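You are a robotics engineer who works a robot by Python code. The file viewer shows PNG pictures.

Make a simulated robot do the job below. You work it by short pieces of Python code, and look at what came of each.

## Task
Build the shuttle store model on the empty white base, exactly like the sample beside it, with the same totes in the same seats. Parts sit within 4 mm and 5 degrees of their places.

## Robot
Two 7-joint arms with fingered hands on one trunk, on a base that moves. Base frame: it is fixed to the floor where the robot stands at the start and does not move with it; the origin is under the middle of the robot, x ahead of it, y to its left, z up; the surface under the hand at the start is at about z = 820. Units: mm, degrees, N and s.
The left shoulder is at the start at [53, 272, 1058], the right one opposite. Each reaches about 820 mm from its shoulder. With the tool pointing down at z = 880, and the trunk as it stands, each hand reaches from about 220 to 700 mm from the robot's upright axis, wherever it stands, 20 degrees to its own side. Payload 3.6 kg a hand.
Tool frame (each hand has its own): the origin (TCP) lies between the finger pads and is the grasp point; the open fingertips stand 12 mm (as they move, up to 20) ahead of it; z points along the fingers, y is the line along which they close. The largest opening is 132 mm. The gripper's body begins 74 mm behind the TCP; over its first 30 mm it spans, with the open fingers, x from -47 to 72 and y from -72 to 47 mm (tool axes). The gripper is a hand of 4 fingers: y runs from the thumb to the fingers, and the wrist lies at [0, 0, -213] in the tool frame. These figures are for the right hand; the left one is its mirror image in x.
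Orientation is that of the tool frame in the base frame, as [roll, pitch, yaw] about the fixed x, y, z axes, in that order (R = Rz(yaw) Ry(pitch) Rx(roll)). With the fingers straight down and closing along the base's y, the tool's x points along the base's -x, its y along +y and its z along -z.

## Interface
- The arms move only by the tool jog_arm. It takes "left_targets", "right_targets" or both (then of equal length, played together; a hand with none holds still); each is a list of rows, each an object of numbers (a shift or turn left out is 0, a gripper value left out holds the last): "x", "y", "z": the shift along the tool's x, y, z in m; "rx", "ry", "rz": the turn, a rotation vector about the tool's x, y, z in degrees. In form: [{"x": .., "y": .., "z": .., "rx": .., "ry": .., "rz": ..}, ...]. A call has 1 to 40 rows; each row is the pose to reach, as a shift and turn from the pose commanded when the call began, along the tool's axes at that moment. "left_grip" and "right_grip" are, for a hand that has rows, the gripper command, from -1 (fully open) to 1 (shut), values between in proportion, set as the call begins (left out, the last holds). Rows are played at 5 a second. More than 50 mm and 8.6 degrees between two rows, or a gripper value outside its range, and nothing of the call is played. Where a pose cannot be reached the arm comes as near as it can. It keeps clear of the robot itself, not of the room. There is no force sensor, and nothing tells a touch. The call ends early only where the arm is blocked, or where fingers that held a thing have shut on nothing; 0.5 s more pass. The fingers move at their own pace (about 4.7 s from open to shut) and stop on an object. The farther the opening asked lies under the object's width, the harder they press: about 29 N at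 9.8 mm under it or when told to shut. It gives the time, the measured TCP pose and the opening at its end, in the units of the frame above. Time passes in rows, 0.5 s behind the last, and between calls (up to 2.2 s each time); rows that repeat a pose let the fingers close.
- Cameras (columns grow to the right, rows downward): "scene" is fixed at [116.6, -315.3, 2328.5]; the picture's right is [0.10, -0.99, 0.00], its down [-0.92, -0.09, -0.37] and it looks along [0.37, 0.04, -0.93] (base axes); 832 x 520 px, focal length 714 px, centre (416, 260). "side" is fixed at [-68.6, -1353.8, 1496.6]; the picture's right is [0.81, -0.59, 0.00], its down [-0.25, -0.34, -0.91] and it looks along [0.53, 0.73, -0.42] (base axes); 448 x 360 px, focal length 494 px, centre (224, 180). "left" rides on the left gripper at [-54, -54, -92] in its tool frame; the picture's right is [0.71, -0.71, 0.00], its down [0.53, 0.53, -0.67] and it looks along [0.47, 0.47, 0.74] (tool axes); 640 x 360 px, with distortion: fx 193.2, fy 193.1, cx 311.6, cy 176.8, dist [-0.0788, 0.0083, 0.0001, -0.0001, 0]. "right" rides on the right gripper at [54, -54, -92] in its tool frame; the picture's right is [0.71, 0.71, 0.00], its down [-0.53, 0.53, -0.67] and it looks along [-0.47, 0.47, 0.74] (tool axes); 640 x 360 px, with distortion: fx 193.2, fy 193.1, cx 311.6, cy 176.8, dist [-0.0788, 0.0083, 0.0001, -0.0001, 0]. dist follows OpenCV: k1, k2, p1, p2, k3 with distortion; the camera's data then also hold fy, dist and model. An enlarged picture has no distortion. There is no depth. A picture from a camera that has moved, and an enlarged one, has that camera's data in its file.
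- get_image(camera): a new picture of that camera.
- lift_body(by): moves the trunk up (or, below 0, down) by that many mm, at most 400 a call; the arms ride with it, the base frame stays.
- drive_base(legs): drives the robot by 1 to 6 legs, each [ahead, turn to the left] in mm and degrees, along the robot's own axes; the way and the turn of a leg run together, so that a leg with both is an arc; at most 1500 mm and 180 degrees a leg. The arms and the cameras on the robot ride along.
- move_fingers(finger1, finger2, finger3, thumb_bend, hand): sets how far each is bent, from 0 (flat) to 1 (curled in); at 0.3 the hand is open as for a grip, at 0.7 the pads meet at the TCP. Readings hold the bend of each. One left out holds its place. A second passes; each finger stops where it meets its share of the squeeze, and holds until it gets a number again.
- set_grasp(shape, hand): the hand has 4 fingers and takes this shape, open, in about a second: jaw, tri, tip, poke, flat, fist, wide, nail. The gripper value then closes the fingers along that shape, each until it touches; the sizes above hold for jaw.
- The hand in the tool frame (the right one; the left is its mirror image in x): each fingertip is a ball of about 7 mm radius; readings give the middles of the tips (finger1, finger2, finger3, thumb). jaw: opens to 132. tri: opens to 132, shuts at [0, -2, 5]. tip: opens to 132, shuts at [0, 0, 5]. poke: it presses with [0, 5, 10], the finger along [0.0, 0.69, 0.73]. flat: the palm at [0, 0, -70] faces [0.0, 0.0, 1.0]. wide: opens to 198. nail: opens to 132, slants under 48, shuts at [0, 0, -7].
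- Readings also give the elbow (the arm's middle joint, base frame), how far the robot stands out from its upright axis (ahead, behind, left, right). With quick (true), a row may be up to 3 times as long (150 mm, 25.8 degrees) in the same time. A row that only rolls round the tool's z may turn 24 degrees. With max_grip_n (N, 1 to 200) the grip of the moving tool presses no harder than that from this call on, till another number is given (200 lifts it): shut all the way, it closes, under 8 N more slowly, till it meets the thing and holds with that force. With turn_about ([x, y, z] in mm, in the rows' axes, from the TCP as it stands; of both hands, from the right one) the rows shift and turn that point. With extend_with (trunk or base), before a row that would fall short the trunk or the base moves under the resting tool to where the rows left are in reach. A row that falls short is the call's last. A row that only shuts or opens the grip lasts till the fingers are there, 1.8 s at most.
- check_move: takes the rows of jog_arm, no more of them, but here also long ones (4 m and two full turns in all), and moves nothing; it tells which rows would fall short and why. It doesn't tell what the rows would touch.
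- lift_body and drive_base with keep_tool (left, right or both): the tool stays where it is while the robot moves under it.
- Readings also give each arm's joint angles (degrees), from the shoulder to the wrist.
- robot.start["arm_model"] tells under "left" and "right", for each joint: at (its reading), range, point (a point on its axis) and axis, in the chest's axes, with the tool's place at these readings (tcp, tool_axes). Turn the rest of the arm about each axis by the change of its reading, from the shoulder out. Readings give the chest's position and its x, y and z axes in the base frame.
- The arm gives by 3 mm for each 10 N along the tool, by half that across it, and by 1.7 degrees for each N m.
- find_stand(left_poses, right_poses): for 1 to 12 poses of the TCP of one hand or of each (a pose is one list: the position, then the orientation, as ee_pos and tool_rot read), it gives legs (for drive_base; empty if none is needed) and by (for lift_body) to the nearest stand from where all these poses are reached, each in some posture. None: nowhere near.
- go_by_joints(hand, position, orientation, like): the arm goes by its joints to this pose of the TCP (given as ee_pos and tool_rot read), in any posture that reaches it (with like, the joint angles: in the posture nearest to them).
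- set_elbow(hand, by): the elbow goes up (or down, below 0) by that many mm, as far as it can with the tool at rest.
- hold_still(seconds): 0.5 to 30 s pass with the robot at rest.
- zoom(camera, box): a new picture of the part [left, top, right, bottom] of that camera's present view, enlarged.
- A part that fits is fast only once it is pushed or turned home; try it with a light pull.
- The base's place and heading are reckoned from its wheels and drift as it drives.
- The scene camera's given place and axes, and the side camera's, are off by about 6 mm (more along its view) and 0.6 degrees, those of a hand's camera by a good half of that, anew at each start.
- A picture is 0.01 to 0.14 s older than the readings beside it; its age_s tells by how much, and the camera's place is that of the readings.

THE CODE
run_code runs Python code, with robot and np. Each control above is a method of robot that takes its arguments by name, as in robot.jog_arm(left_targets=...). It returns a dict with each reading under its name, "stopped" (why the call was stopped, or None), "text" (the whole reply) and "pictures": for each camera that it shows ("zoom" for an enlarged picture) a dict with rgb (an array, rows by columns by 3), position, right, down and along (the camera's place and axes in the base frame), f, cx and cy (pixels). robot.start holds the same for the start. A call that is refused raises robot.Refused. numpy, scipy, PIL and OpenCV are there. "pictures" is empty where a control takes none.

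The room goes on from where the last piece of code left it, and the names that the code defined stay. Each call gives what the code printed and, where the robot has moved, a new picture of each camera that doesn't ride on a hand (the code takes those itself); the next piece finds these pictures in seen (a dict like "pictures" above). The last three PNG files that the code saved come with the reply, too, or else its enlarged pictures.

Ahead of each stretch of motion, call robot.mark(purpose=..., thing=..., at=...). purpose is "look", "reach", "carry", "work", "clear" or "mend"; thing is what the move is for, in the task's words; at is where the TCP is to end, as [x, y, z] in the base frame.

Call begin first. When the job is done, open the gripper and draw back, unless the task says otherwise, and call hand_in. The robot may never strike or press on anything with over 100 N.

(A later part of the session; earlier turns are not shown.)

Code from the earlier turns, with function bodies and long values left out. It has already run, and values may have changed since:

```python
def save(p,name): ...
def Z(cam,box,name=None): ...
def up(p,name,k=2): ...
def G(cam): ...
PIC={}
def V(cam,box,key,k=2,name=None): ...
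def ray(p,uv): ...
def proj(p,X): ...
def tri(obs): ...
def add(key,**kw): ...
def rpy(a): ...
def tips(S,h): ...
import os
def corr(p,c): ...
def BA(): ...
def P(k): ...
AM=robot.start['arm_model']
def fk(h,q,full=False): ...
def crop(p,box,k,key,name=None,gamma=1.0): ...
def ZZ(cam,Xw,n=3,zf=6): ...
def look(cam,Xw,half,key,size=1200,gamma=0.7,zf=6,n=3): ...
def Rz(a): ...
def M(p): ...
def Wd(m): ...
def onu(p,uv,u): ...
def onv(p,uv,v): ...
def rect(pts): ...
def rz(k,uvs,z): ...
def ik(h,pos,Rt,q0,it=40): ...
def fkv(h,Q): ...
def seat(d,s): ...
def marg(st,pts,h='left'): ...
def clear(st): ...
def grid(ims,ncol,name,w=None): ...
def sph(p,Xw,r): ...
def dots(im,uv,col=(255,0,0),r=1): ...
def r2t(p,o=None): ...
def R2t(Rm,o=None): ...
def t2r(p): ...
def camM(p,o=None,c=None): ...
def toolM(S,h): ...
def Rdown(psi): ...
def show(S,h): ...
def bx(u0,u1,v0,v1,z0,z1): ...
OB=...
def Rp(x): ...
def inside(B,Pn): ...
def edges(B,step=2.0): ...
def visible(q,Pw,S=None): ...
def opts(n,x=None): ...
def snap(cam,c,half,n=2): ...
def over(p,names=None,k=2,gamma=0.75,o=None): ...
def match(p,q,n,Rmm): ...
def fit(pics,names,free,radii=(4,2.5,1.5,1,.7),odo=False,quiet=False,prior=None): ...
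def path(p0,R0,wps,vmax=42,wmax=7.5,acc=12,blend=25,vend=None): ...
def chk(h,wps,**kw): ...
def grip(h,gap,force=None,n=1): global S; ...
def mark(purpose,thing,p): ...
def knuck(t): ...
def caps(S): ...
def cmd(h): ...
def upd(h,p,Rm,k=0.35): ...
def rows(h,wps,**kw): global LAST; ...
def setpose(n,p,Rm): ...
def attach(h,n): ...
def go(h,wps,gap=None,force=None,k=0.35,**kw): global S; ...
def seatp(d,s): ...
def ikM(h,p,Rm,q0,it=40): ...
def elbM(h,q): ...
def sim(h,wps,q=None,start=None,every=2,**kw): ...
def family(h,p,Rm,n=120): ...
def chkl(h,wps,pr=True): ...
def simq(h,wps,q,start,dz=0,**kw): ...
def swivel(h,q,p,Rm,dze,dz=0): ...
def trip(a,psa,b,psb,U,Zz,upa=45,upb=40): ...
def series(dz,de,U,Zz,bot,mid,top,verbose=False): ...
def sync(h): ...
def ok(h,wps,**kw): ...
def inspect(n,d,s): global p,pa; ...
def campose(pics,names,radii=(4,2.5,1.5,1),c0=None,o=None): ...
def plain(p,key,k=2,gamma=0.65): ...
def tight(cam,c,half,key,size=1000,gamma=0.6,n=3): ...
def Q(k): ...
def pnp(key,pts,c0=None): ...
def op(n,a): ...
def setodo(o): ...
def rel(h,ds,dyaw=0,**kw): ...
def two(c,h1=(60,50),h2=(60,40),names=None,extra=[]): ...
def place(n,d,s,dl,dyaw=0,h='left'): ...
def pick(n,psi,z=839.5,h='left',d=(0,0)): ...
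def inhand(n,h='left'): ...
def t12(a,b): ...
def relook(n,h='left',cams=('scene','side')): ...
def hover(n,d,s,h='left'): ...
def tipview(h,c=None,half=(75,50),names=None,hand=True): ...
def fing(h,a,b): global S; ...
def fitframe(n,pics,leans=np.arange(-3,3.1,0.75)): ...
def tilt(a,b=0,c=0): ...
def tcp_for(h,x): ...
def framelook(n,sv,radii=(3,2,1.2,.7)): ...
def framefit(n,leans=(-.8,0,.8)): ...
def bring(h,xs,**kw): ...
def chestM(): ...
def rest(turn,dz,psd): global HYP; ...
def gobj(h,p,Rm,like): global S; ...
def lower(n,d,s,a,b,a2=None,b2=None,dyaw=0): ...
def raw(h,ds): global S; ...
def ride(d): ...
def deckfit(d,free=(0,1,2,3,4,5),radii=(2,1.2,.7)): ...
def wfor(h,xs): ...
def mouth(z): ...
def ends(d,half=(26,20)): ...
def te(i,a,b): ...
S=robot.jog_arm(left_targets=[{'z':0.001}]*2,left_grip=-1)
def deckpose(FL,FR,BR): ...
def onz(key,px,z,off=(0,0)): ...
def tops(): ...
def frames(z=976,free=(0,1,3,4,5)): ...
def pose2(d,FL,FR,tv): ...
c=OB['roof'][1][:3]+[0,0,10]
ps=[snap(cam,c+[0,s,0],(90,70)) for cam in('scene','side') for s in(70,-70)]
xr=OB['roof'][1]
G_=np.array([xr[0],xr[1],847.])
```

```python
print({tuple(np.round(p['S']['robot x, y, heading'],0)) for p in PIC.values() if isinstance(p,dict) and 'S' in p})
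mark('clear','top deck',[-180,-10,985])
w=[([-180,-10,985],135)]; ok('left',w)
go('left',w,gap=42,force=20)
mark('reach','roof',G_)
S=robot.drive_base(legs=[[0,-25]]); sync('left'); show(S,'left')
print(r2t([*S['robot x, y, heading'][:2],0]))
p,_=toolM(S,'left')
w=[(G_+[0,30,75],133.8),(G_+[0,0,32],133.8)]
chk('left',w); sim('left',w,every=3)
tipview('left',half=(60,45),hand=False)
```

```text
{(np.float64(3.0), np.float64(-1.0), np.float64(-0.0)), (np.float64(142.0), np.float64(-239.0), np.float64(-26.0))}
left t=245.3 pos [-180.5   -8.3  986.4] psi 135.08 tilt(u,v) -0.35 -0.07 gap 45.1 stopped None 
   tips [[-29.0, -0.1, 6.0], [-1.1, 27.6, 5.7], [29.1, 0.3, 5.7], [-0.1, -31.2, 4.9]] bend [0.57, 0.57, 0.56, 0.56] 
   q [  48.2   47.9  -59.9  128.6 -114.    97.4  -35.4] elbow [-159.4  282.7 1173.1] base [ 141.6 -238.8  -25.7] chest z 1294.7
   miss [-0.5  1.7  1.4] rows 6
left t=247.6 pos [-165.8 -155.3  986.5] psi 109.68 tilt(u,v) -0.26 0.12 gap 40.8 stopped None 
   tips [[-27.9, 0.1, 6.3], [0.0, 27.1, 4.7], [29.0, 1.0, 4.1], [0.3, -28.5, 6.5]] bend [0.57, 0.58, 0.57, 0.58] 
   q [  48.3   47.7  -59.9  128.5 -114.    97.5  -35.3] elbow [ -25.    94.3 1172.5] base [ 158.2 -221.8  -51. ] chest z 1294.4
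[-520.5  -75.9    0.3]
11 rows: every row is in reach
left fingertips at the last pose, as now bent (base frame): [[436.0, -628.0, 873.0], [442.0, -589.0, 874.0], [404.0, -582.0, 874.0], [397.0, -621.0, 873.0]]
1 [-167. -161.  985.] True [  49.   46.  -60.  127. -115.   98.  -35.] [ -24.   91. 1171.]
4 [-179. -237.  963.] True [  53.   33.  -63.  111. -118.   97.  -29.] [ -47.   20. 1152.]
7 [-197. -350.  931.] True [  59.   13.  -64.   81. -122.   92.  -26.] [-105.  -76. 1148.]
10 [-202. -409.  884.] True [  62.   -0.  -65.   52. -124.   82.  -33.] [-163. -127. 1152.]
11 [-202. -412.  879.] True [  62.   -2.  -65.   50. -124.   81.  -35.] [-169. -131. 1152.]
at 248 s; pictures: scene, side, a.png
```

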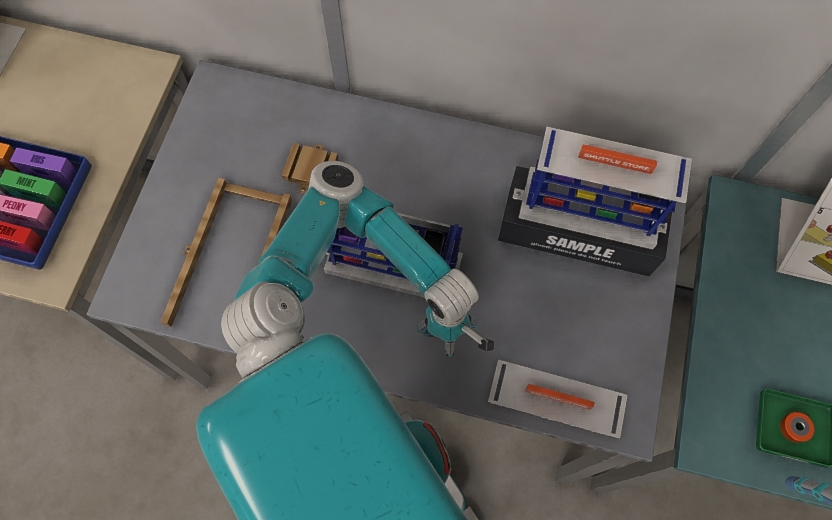

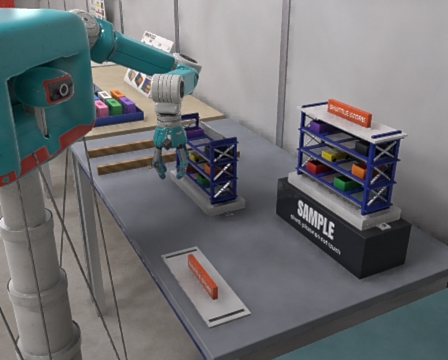

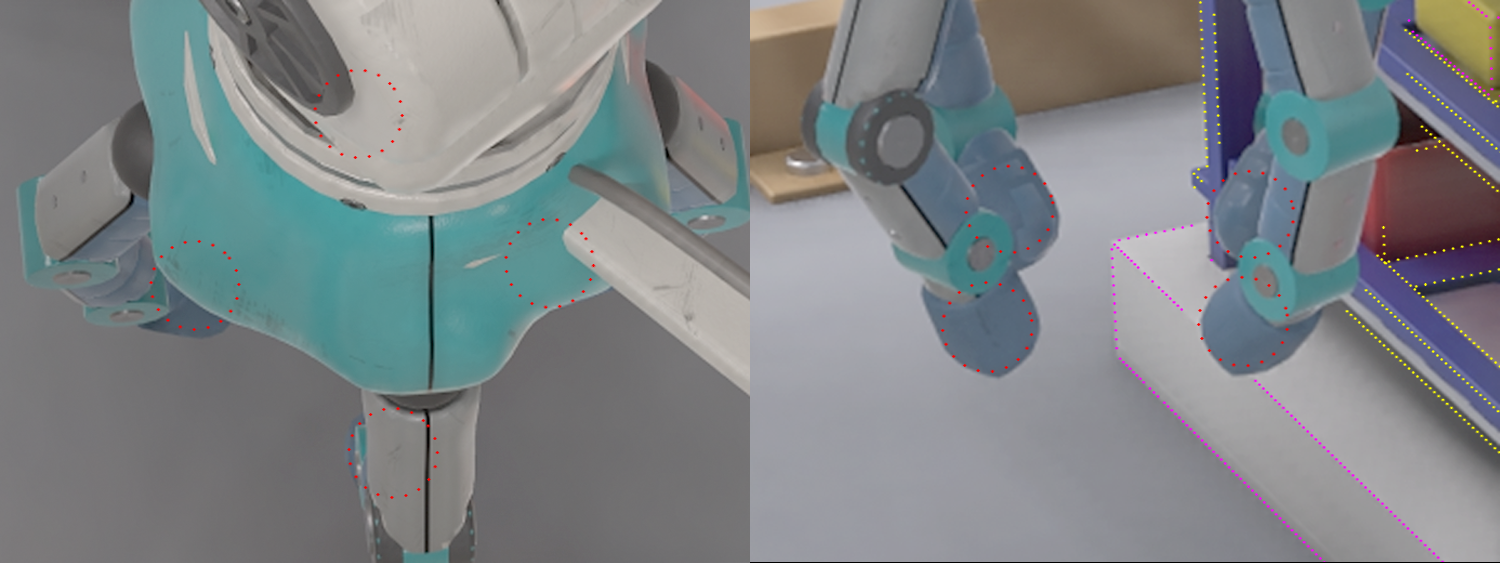

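```python
go('left',w)
tipview('left',c=G_+[0,0,15],half=(70,50),hand=True)
```

```text
left t=250.0 pos [-201.9 -413.2  878.7] psi 133.48 tilt(u,v) -0.07 -0.07 gap 40.8 stopped None 
   tips [[-27.9, 0.1, 6.3], [0.0, 27.1, 4.7], [29.0, 1.0, 4.1], [0.3, -28.5, 6.5]] bend [0.57, 0.57, 0.57, 0.58] 
   q [  63.1   -0.9  -66.5   50.6 -122.    80.6  -33.8] elbow [-164.8 -130.9 1155.7] base [ 158.2 -221.8  -51. ] chest z 1294.4
   miss [ 0.  -0.8 -0.3] rows 11
at 250 s; pictures: scene, side, a.png
```

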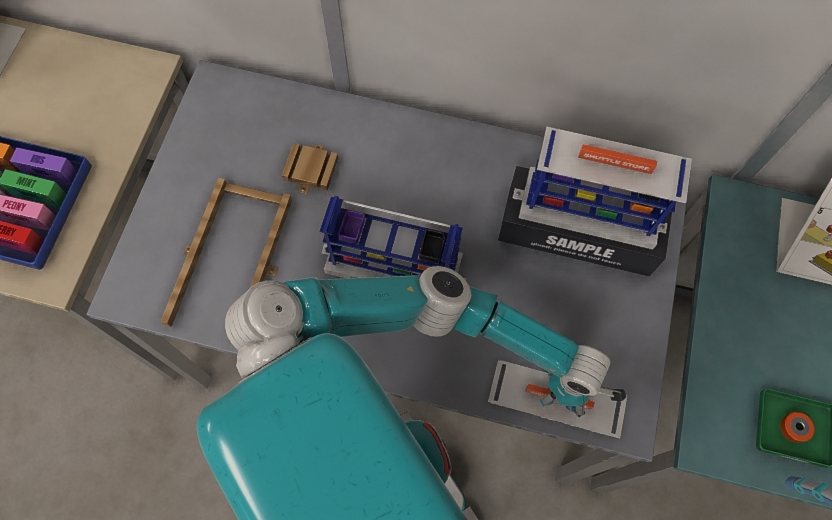

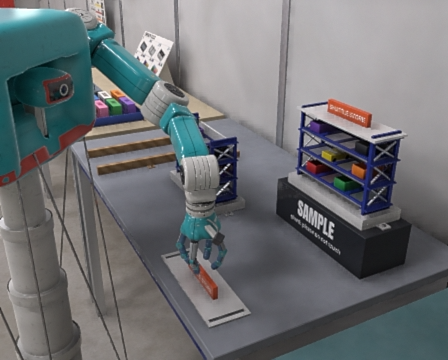

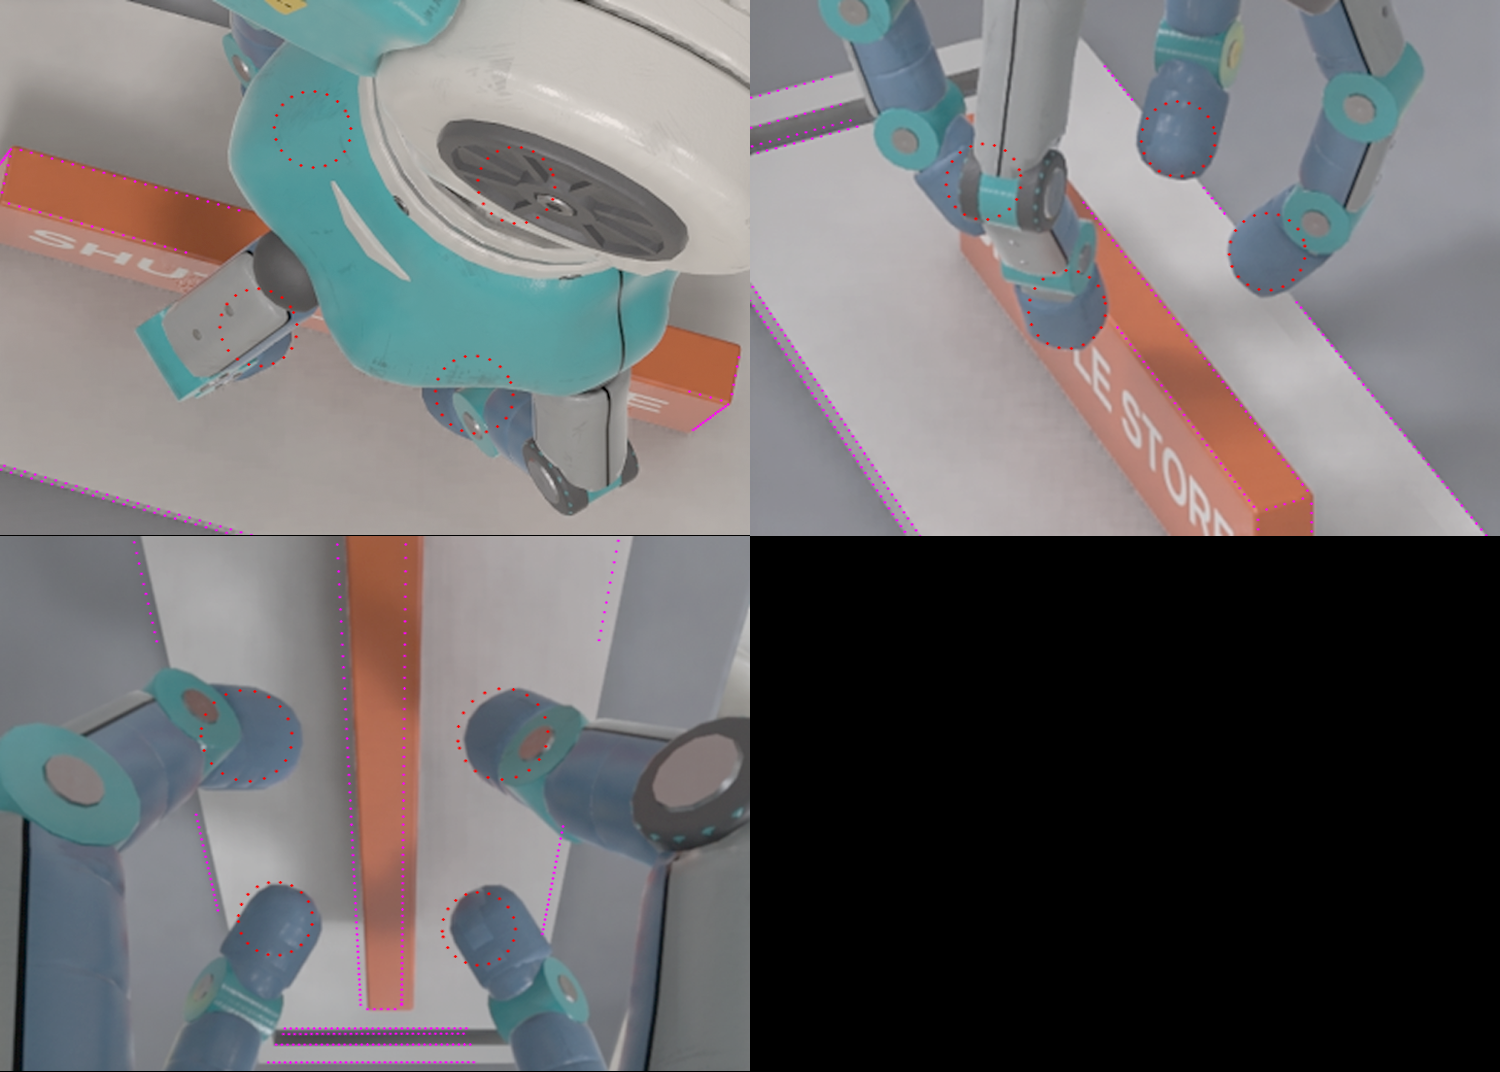

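```python
frames()
w=[(G_+[-.8,0,0],133.8)]; ok('left',w,vmax=20,acc=6)
go('left',w,vmax=20,acc=6,k=.5)
p,_=toolM(S,'left')
if abs(p[0]+.8-G_[0])<2.2: fing('left',.665,.665)
tipview('left',c=G_+[0,0,0],half=(70,50),hand=True)
```

```text
fit ['F1'] [-0.39, 124.81, 822.4, 0.38, 0.05, 0.18] change [-0.14, 0.23, 0.0, 0.02, 0.08, 0.46] n 840 med 0.13
inner face [-35.2 120.  976.1] [ 29.8 120.2 976. ] tongue top [  -0.2  123.4 1034.6]
fit ['F2'] [0.34, -125.33, 822.2, 0.06, -0.03, 0.27] change [-0.01, -0.1, 0.0, -0.01, 0.07, 0.26] n 1316 med 0.11
inner face [ -34.8 -122.   975.9] [  30.2 -121.7  975.9] tongue top [   0.2 -125.5 1034.4]
left t=251.4 pos [-201.8 -411.9  848.3] psi 133.78 tilt(u,v) -0.01 -0.28 gap 40.8 stopped None 
   tips [[-27.9, 0.1, 6.3], [0.0, 27.1, 4.7], [29.0, 1.0, 4.1], [0.3, -28.5, 6.5]] bend [0.57, 0.57, 0.57, 0.58] 
   q [  61.9   -4.3  -67.8   42.3 -122.3   75.8  -37. ] elbow [-183.2 -135.9 1145.7] base [ 158.2 -221.8  -51. ] chest z 1294.4
   miss [0.9 0.6 1.3] rows 5
left t=252.7 pos [-201.6 -412.   848.4] psi 133.68 tilt(u,v) -0.01 -0.28 gap 5.8 stopped None 
   tips [[-15.7, -0.5, 5.8], [0.1, 16.2, 6.6], [14.4, -0.2, 5.5], [0.6, -13.9, 4.7]] bend [0.64, 0.64, 0.65, 0.66] 
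   q [  61.9   -4.3  -67.8   42.4 -122.3   75.9  -37.1] elbow [-182.  -134.7 1149.1] base [ 158.2 -221.8  -51. ] chest z 1294.3
at 253 s; pictures: scene, side, a.png
```

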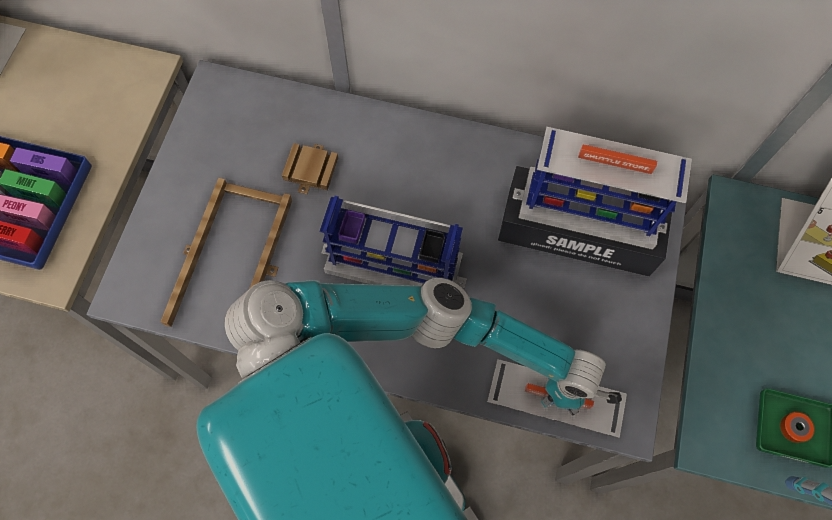

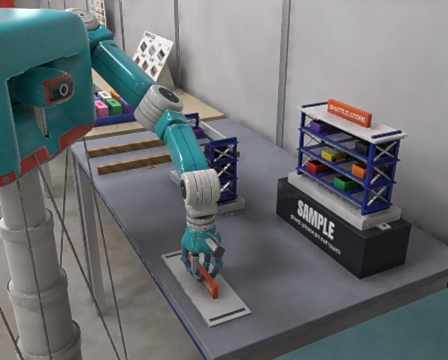

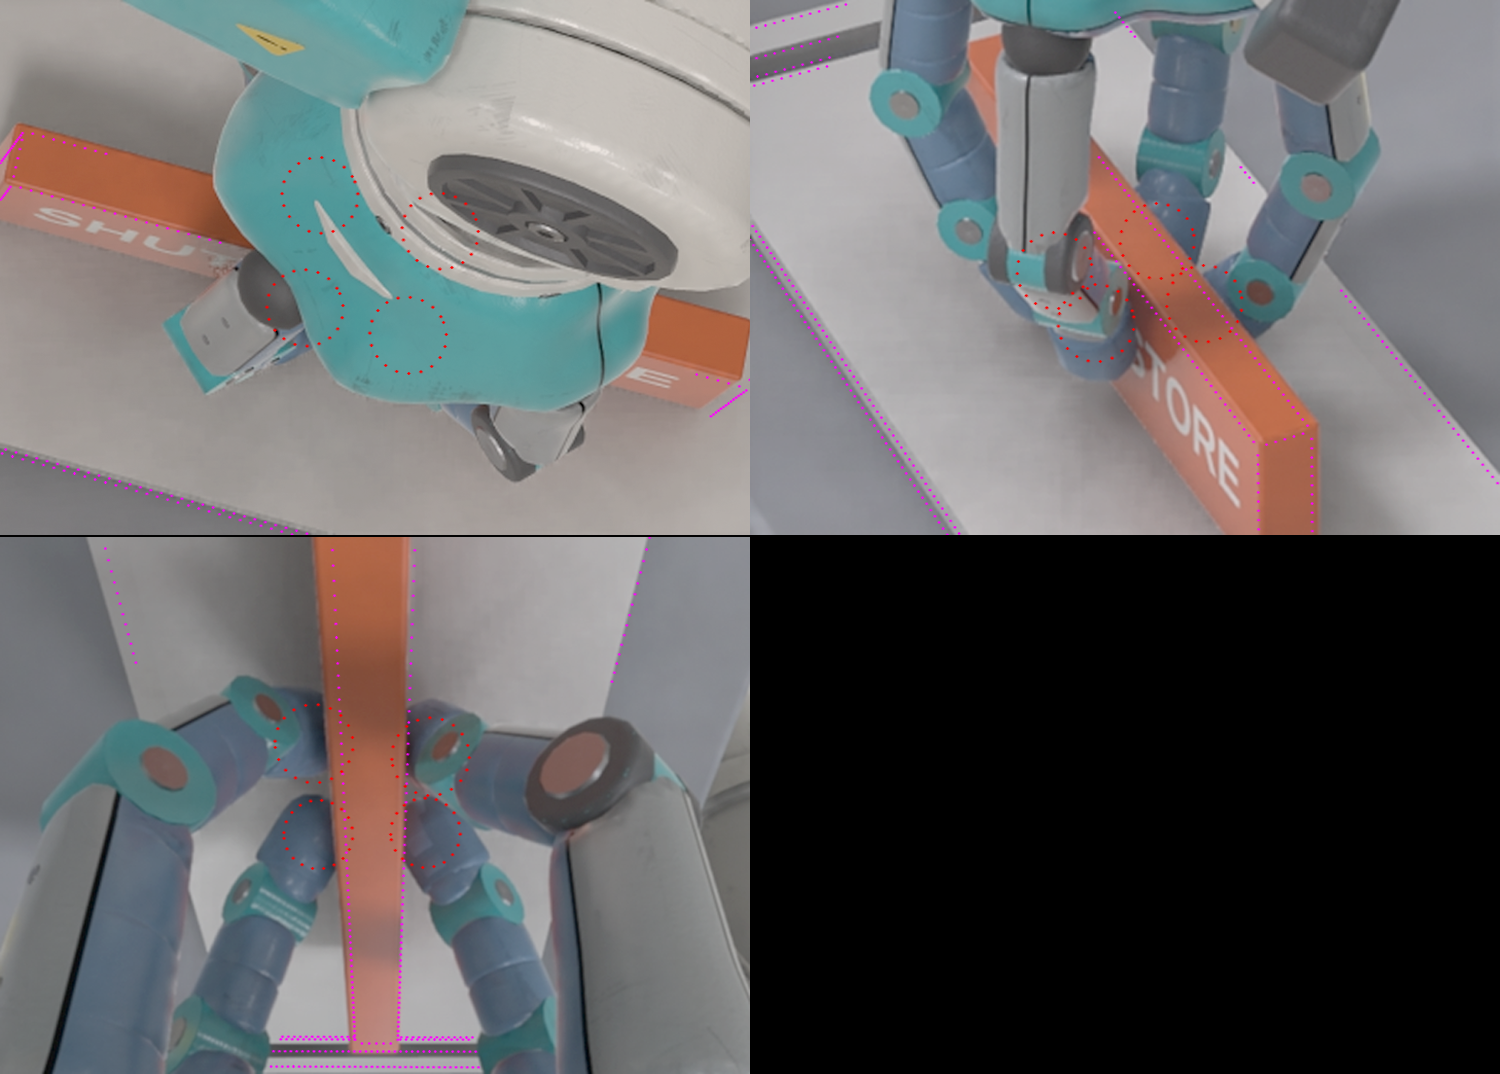

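```python
attach('left','roof')
mark('carry','roof',[0,-1,1052.5])
rel('left',[(0,0,22)],vmax=10,acc=4)
def rooffit(radii=(4,2.5,1.5,1,.7)):
    c=OB['roof'][1][:3]+[0,0,10]
    ps=[snap(cam,c+[0,s,0],(90,70)) for cam in('scene','side') for s in(75,-75)]
    fit(ps,'roof',(0,1,2,3,4,5),radii=radii); grid([over(p,k=750/p['rgb'].shape[1],gamma=1) for p in ps],2,'a.png')
rooffit(); attach('left','roof')
```

```text
in hand [-0.  -0.7 29.1]
left t=254.1 pos [-201.9 -410.9  868.6] psi 133.78 tilt(u,v) -0.01 -0.28 gap 5.7 stopped None 
   tips [[-14.7, 1.0, 6.5], [0.3, 15.1, 6.3], [13.8, -0.2, 6.1], [0.6, -13.9, 4.7]] bend [0.64, 0.65, 0.65, 0.65] 
   q [  61.9   -1.9  -65.3   48.7 -123.9   80.1  -34.7] elbow [-172.1 -132.2 1150.9] base [ 158.2 -221.8  -51. ] chest z 1294.6
   miss [ 0.4  1.3 -1.1] rows 5
fit ['roof'] [-201.92, -410.65, 841.22, -1.14, 1.27, -0.11] change [0.28, 0.73, 1.72, -1.14, 1.27, 0.99] n 1493 med 0.10
in hand [ 0.3  0.  27.4]
at 254 s; pictures: scene, side, a.png
```

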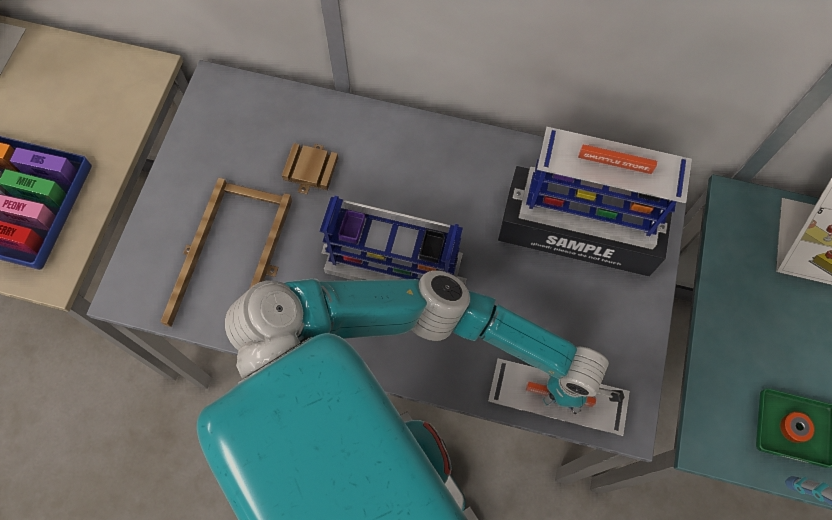

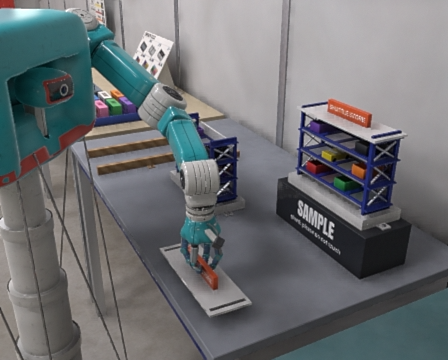

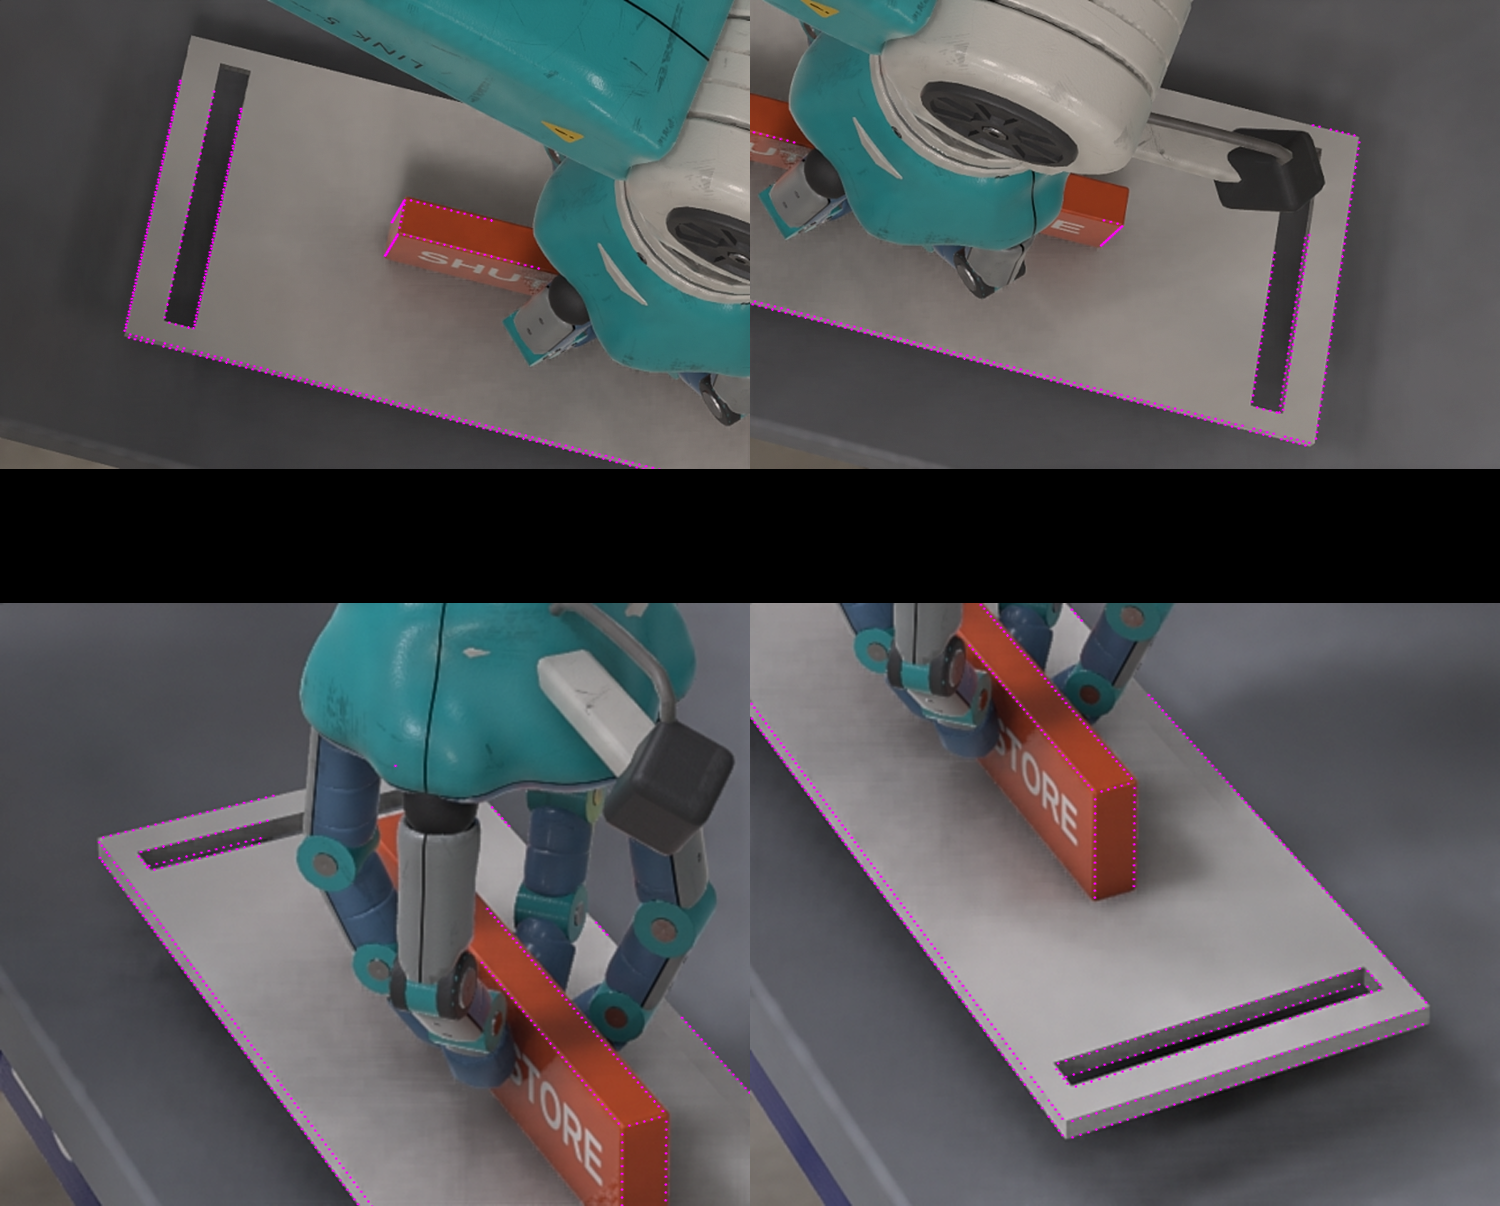

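```python
w=wfor('left',[[-190,-380,900,0,0,0],[-125,-170,1066,0,0,0],[0,-1,1064,0,0,0],[0,-1,1046,0,0,0]])
KW=dict(vmax=32,acc=7,blend=[30,35,12])
chk('left',w,**KW); sim('left',w,every=2,**KW)
```

```text
23 rows: every row is in reach
left fingertips at the last pose, as now bent (base frame): [[692.0, -243.0, 1067.0], [696.0, -222.0, 1067.0], [675.0, -219.0, 1066.0], [672.0, -239.0, 1067.0]]
1 [-201. -410.  873.] True [  62.   -2.  -65.   50. -124.   81.  -34.] [-169. -130. 1149.]
3 [-197. -397.  896.] True [  62.    3.  -65.   59. -124.   85.  -31.] [-147. -118. 1152.]
5 [-186. -367.  938.] True [  61.   11.  -63.   74. -122.   93.  -25.] [-112.  -93. 1158.]
7 [-172. -320.  975.] True [  60.   20.  -60.   91. -119.   99.  -21.] [ -77.  -54. 1163.]
9 [-157. -273. 1012.] True [  58.   29.  -56.  104. -115.  105.  -17.] [ -50.  -16. 1172.]
11 [-143. -226. 1050.] True [  57.   37.  -51.  115. -109.  109.  -15.] [ -29.   22. 1186.]
13 [-127. -179. 1084.] True [  55.   45.  -45.  123. -102.  112.  -15.] [ -13.   63. 1202.]
15 [ -95. -130. 1093.] True [ 50.  55. -39. 128. -99. 111. -20.] [  -7.  124. 1215.]
17 [ -58.  -80. 1092.] True [ 43.  67. -33. 129. -97. 107. -30.] [ -14.  191. 1232.]
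19 [ -22.  -31. 1092.] True [ 33.  77. -26. 128. -94. 101. -41.] [ -32.  250. 1258.]
21 [  -1.   -3. 1086.] True [ 27.  83. -23. 126. -94.  96. -48.] [ -46.  279. 1275.]
23 [  -1.   -2. 1073.] True [ 25.  83. -23. 126. -95.  95. -49.] [ -48.  280. 1270.]
at 254 s; pictures: scene, side
```

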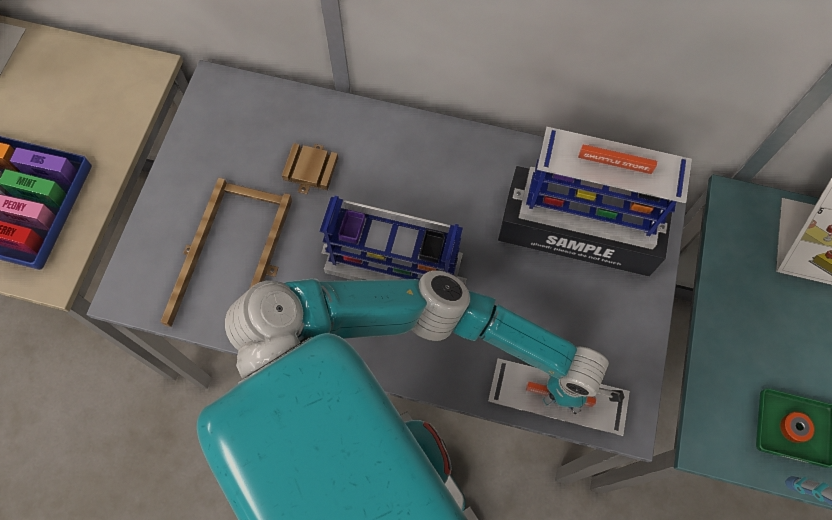

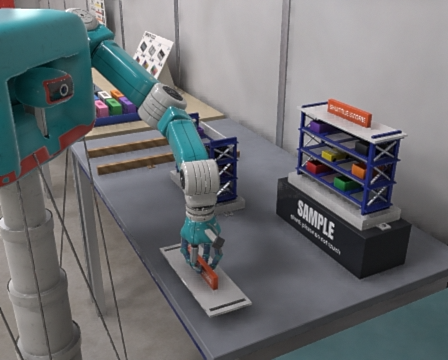

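```python
go('left',w,**KW); print(OB['roof'][1])
rooffit(); attach('left','roof'); frames(free=(3,))
def rooferr():
    for n,s in(('F1',1),('F2',-1)): print(n,'slot minus tongue top',op('roof',[0,124.8*s,0])-op(n,[0,0,212.2]))
rooferr()
```

```text
left t=259.0 pos [  -0.6   -1.2 1071.2] psi 133.88 tilt(u,v) 1.11 -1.29 gap 5.7 stopped None 
   tips [[-14.7, 1.0, 6.5], [0.3, 15.1, 6.3], [13.8, -0.2, 6.1], [0.4, -14.5, 3.6]] bend [0.64, 0.65, 0.65, 0.65] 
   q [ 45.8  93.3 -51.4 126.4 -90.2  80.5 -48.2] elbow [ -44.2  277.2 1339.3] base [ 158.2 -221.8  -51. ] chest z 1294.4
   miss [-0.1  0.6 -2.2] rows 23
[  -0.2   -0.4 1043.8   -0.     0.3   -0. ]
fit ['roof'] [-0.3, -1.38, 1043.94, -0.07, 0.46, -0.15] change [-0.12, -0.96, 0.11, -0.04, 0.21, -0.14] n 1764 med 0.10
in hand [-0.3 -0.7 27.2]
fit ['F1'] [-0.39, 124.81, 822.4, 0.39, 0.05, 0.18] change [0.0, 0.0, 0.0, -0.0, 0.0, 0.0] n 947 med 0.13
inner face [-35.2 120.  976.1] [ 29.8 120.2 976. ] tongue top [  -0.2  123.4 1034.6]
fit ['F2'] [0.34, -125.33, 822.2, 0.06, -0.03, 0.27] change [0.0, 0.0, 0.0, 0.0, 0.0, 0.0] n 1832 med 0.14
inner face [ -34.8 -122.   975.9] [  30.2 -121.7  975.9] tongue top [   0.2 -125.5 1034.4]
F1 slot minus tongue top [0.2 0.  9.2]
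F2 slot minus tongue top [-0.9 -0.6  9.7]
at 259 s; pictures: scene, side, a.png
```

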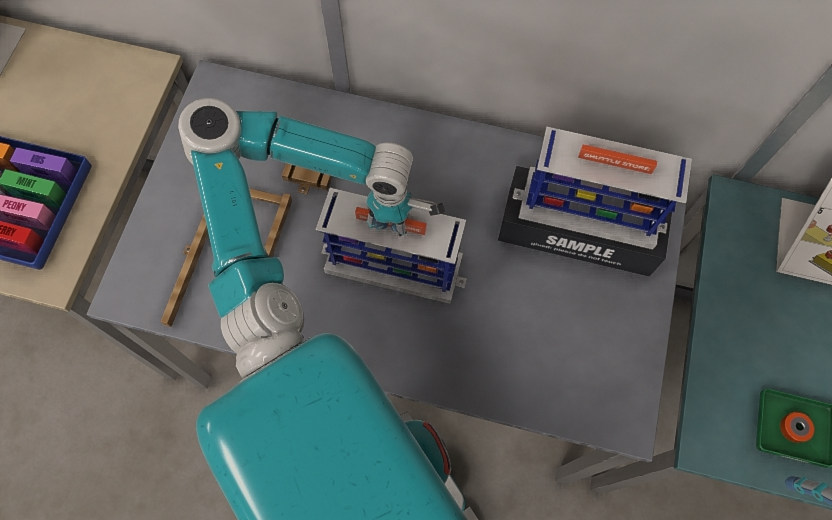

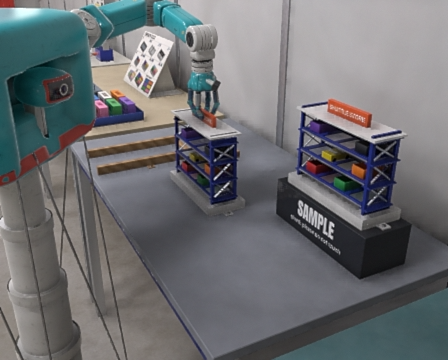

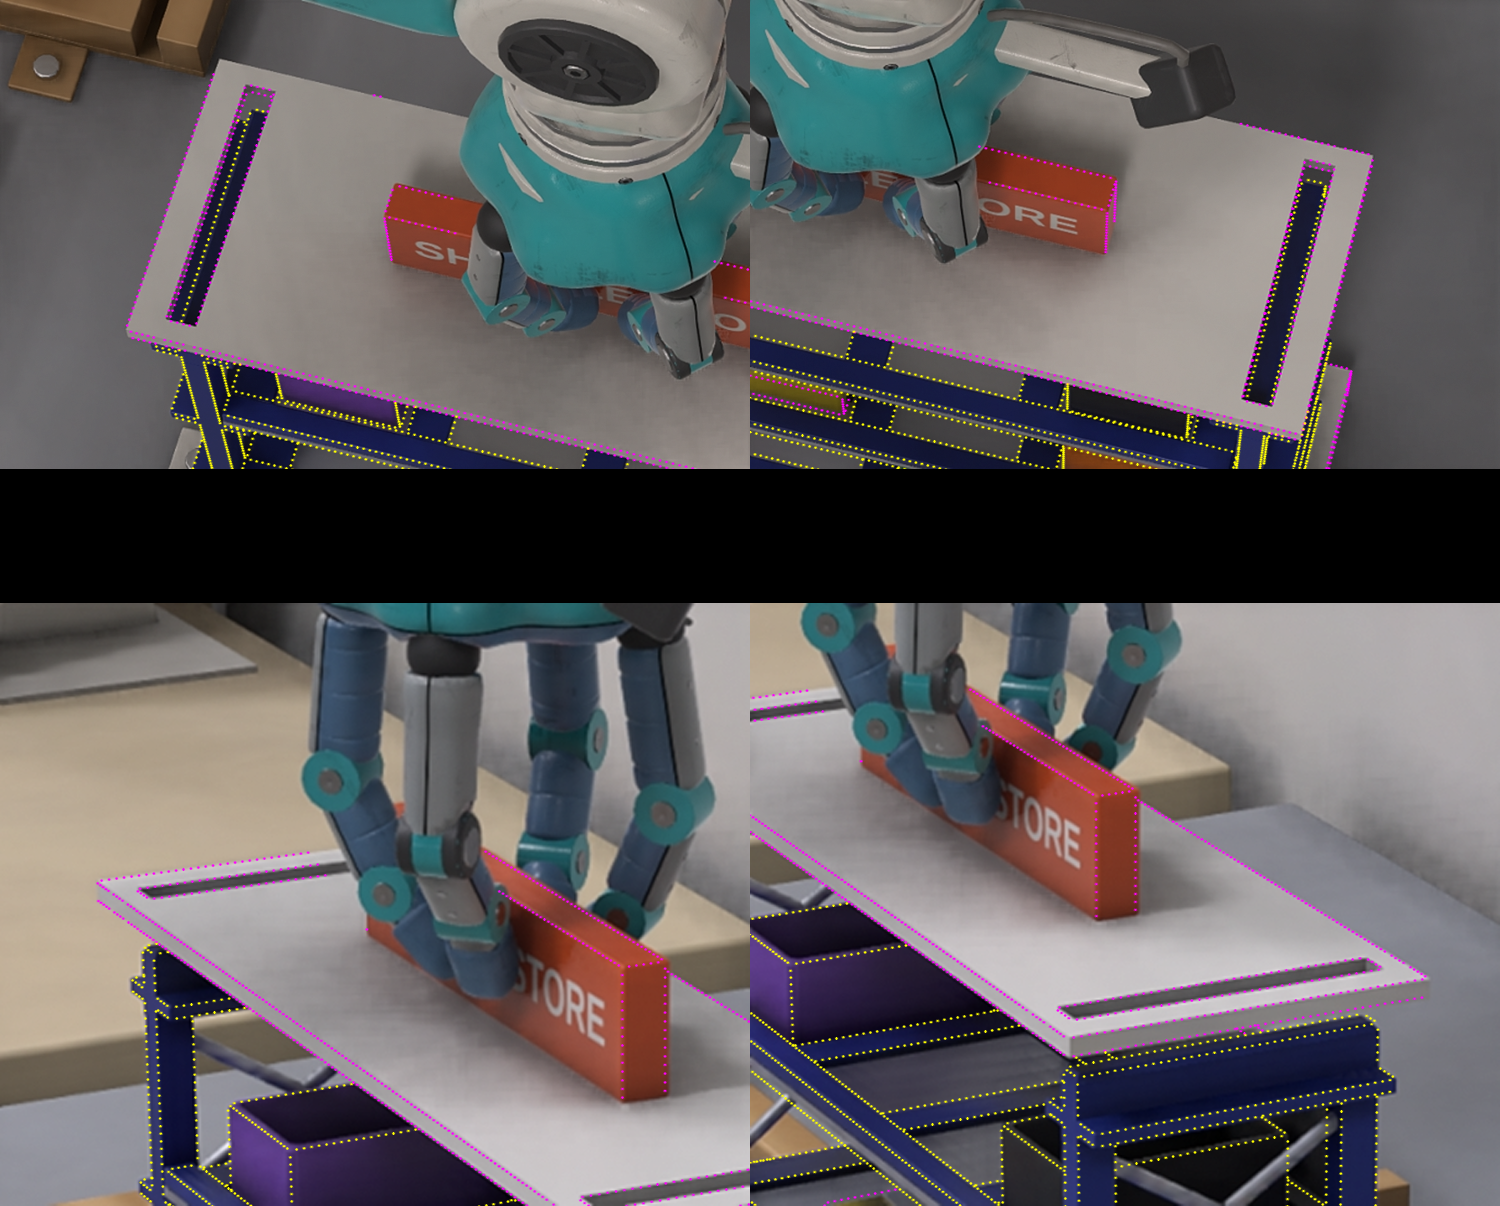

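```python
bring('left',[[0,-1.1,1038,0,.2,.1],[0,-1.1,1031.5,0,.1,.1]],acc=2,vmax=4,blend=2)
print(OB['roof'][1]); rooffit((2.5,1.5,1,.7)); frames(free=(3,)); rooferr()
```

```text
in hand [-0.3 -0.7 27.2]
left t=260.5 pos [  -0.1   -1.4 1060.8] psi 134.18 tilt(u,v) 1.46 -1.65 gap 5.7 stopped None 
   tips [[-14.7, 1.0, 6.5], [0.3, 15.1, 6.3], [13.8, -0.2, 6.1], [0.4, -14.5, 3.6]] bend [0.64, 0.64, 0.65, 0.65] 
   q [ 44.9  92.2 -52.1 126.4 -92.2  79.9 -47.2] elbow [ -43.4  274.5 1334.3] base [ 158.2 -221.8  -51. ] chest z 1294.4
   miss [ 0.4 -0.1  0.6] rows 6
[   0.4   -1.4 1033.5    0.3    0.1    0.2]
fit ['roof'] [-0.26, -1.9, 1032.61, 0.03, 0.48, 0.17] change [-0.67, -0.46, -0.94, -0.24, 0.37, 0.02] n 1673 med 0.09
fit ['F1'] [-0.39, 124.81, 822.4, 0.6, 0.05, 0.18] change [0.0, 0.0, 0.0, 0.03, 0.0, 0.0] n 915 med 0.12
inner face [-35.2 119.4 976.1] [ 29.8 119.6 976. ] tongue top [  -0.2  122.6 1034.6]
fit ['F2'] [0.34, -125.33, 822.2, 0.27, -0.03, 0.27] change [0.0, 0.0, 0.0, 0.01, 0.0, 0.0] n 1752 med 0.14
inner face [ -34.8 -122.6  975.9] [  30.2 -122.3  975.9] tongue top [   0.2 -126.3 1034.4]
F1 slot minus tongue top [-0.4  0.3 -1.9]
F2 slot minus tongue top [-0.1 -0.4 -1.9]
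at 261 s; pictures: scene, side, a.png
```

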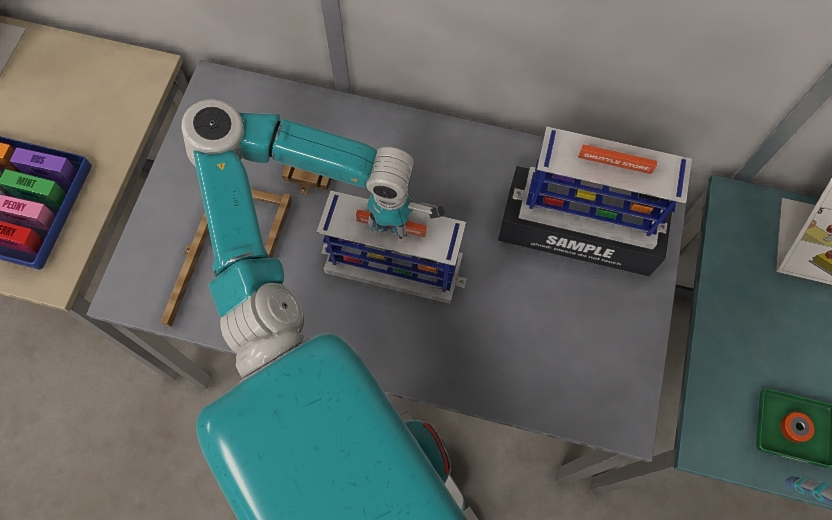

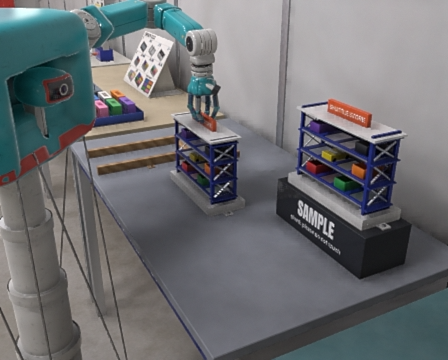

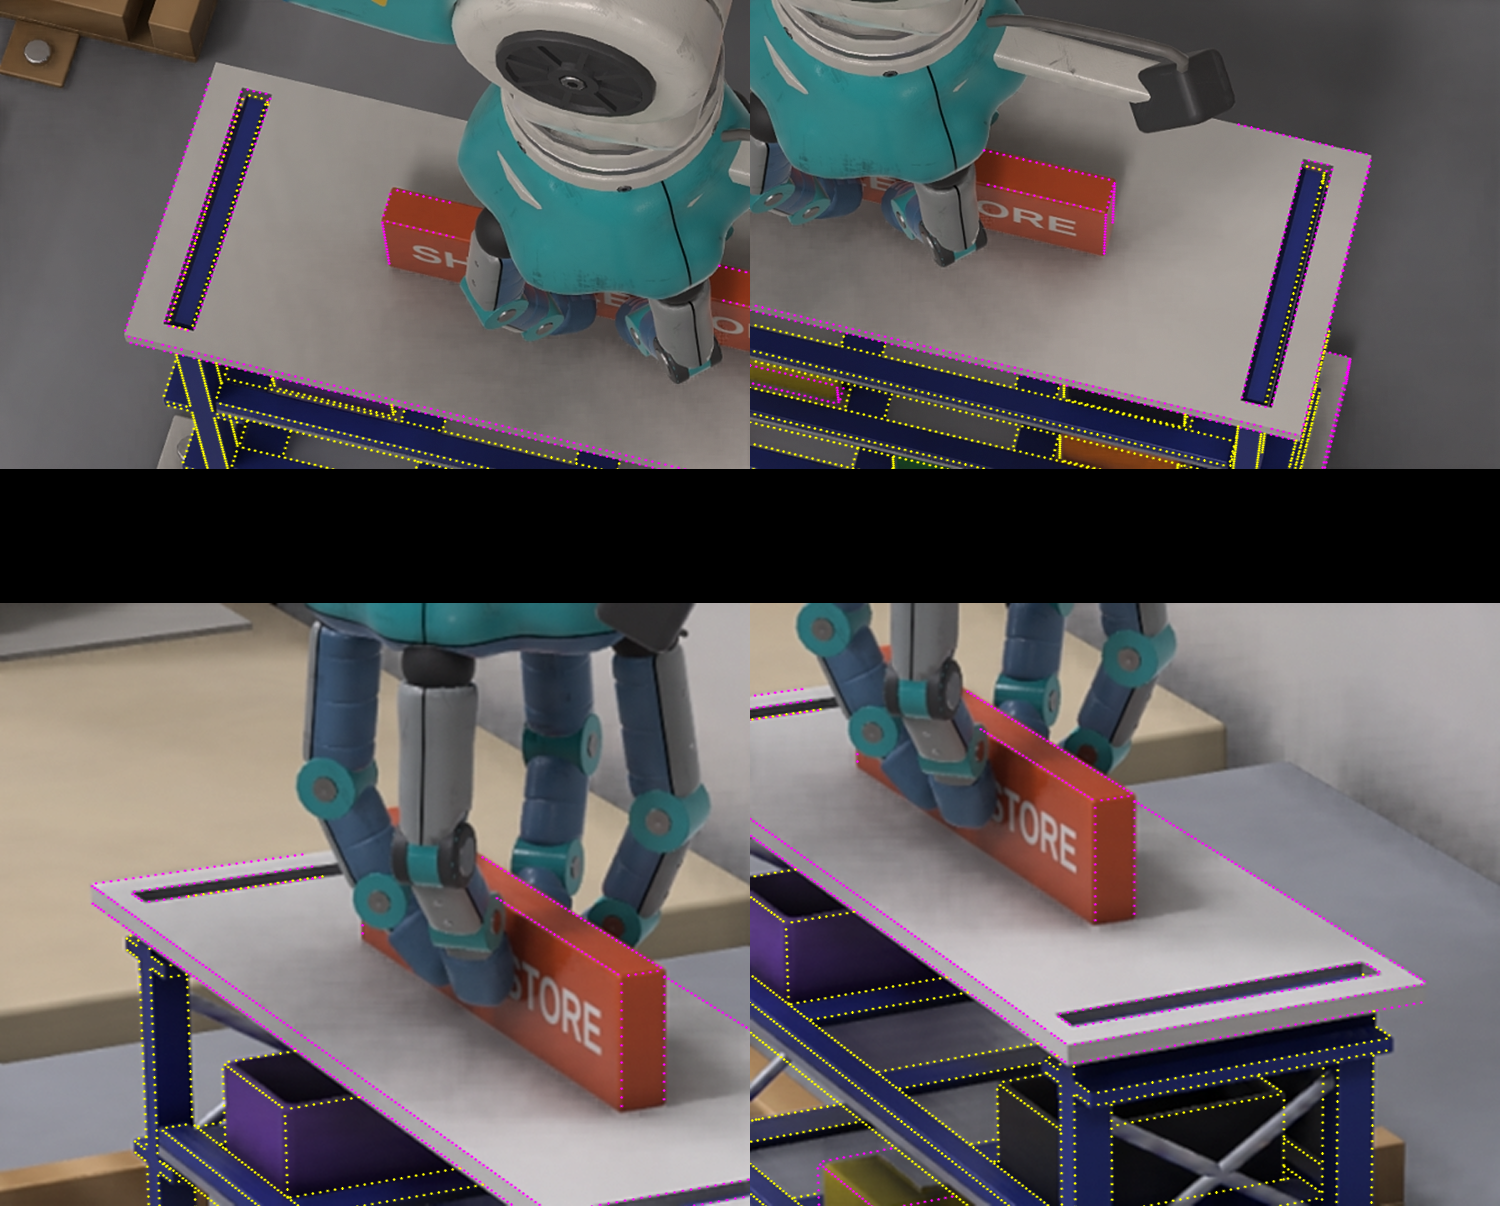

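```python
bring('left',[[0,-1.0,1023.0,0,.1,.1]],acc=2,vmax=3.5)
print(OB['roof'][1]); rooffit((2.5,1.5,1,.7)); frames(free=(3,)); rooferr()
```

```text
in hand [-0.2 -1.6 28.2]
left t=261.7 pos [  -0.3   -1.2 1051. ] psi 134.18 tilt(u,v) 1.10 -1.85 gap 5.7 stopped None 
   tips [[-14.7, 1.0, 6.5], [0.3, 15.1, 6.3], [13.8, -0.2, 6.1], [0.4, -14.5, 3.6]] bend [0.64, 0.65, 0.65, 0.65] 
   q [ 43.7  92.1 -52.6 126.6 -93.9  78.5 -46.9] elbow [ -45.5  276.3 1331.8] base [ 158.2 -221.8  -51. ] chest z 1294.4
   miss [ 0.1 -0.8  0.4] rows 5
[  -0.4   -1.9 1022.8   -0.3    0.3    0.2]
fit ['roof'] [0.5, -0.67, 1023.72, -0.08, -0.28, 0.15] change [0.88, 1.23, 0.9, 0.25, -0.55, -0.03] n 1470 med 0.12
fit ['F1'] [-0.39, 124.81, 822.4, 0.32, 0.05, 0.18] change [0.0, 0.0, 0.0, -0.03, 0.0, 0.0] n 883 med 0.13
inner face [-35.2 120.2 976.1] [ 29.8 120.4 976.1] tongue top [  -0.2  123.6 1034.6]
fit ['F2'] [0.34, -125.33, 822.2, 0.03, -0.03, 0.27] change [0.0, 0.0, 0.0, 0.02, 0.0, 0.0] n 1720 med 0.15
inner face [ -34.8 -121.9  975.9] [  30.2 -121.6  975.9] tongue top [   0.2 -125.4 1034.4]
F1 slot minus tongue top [  0.4   0.5 -11. ]
F2 slot minus tongue top [  0.6  -0.  -10.5]
at 262 s; pictures: scene, side, a.png
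```

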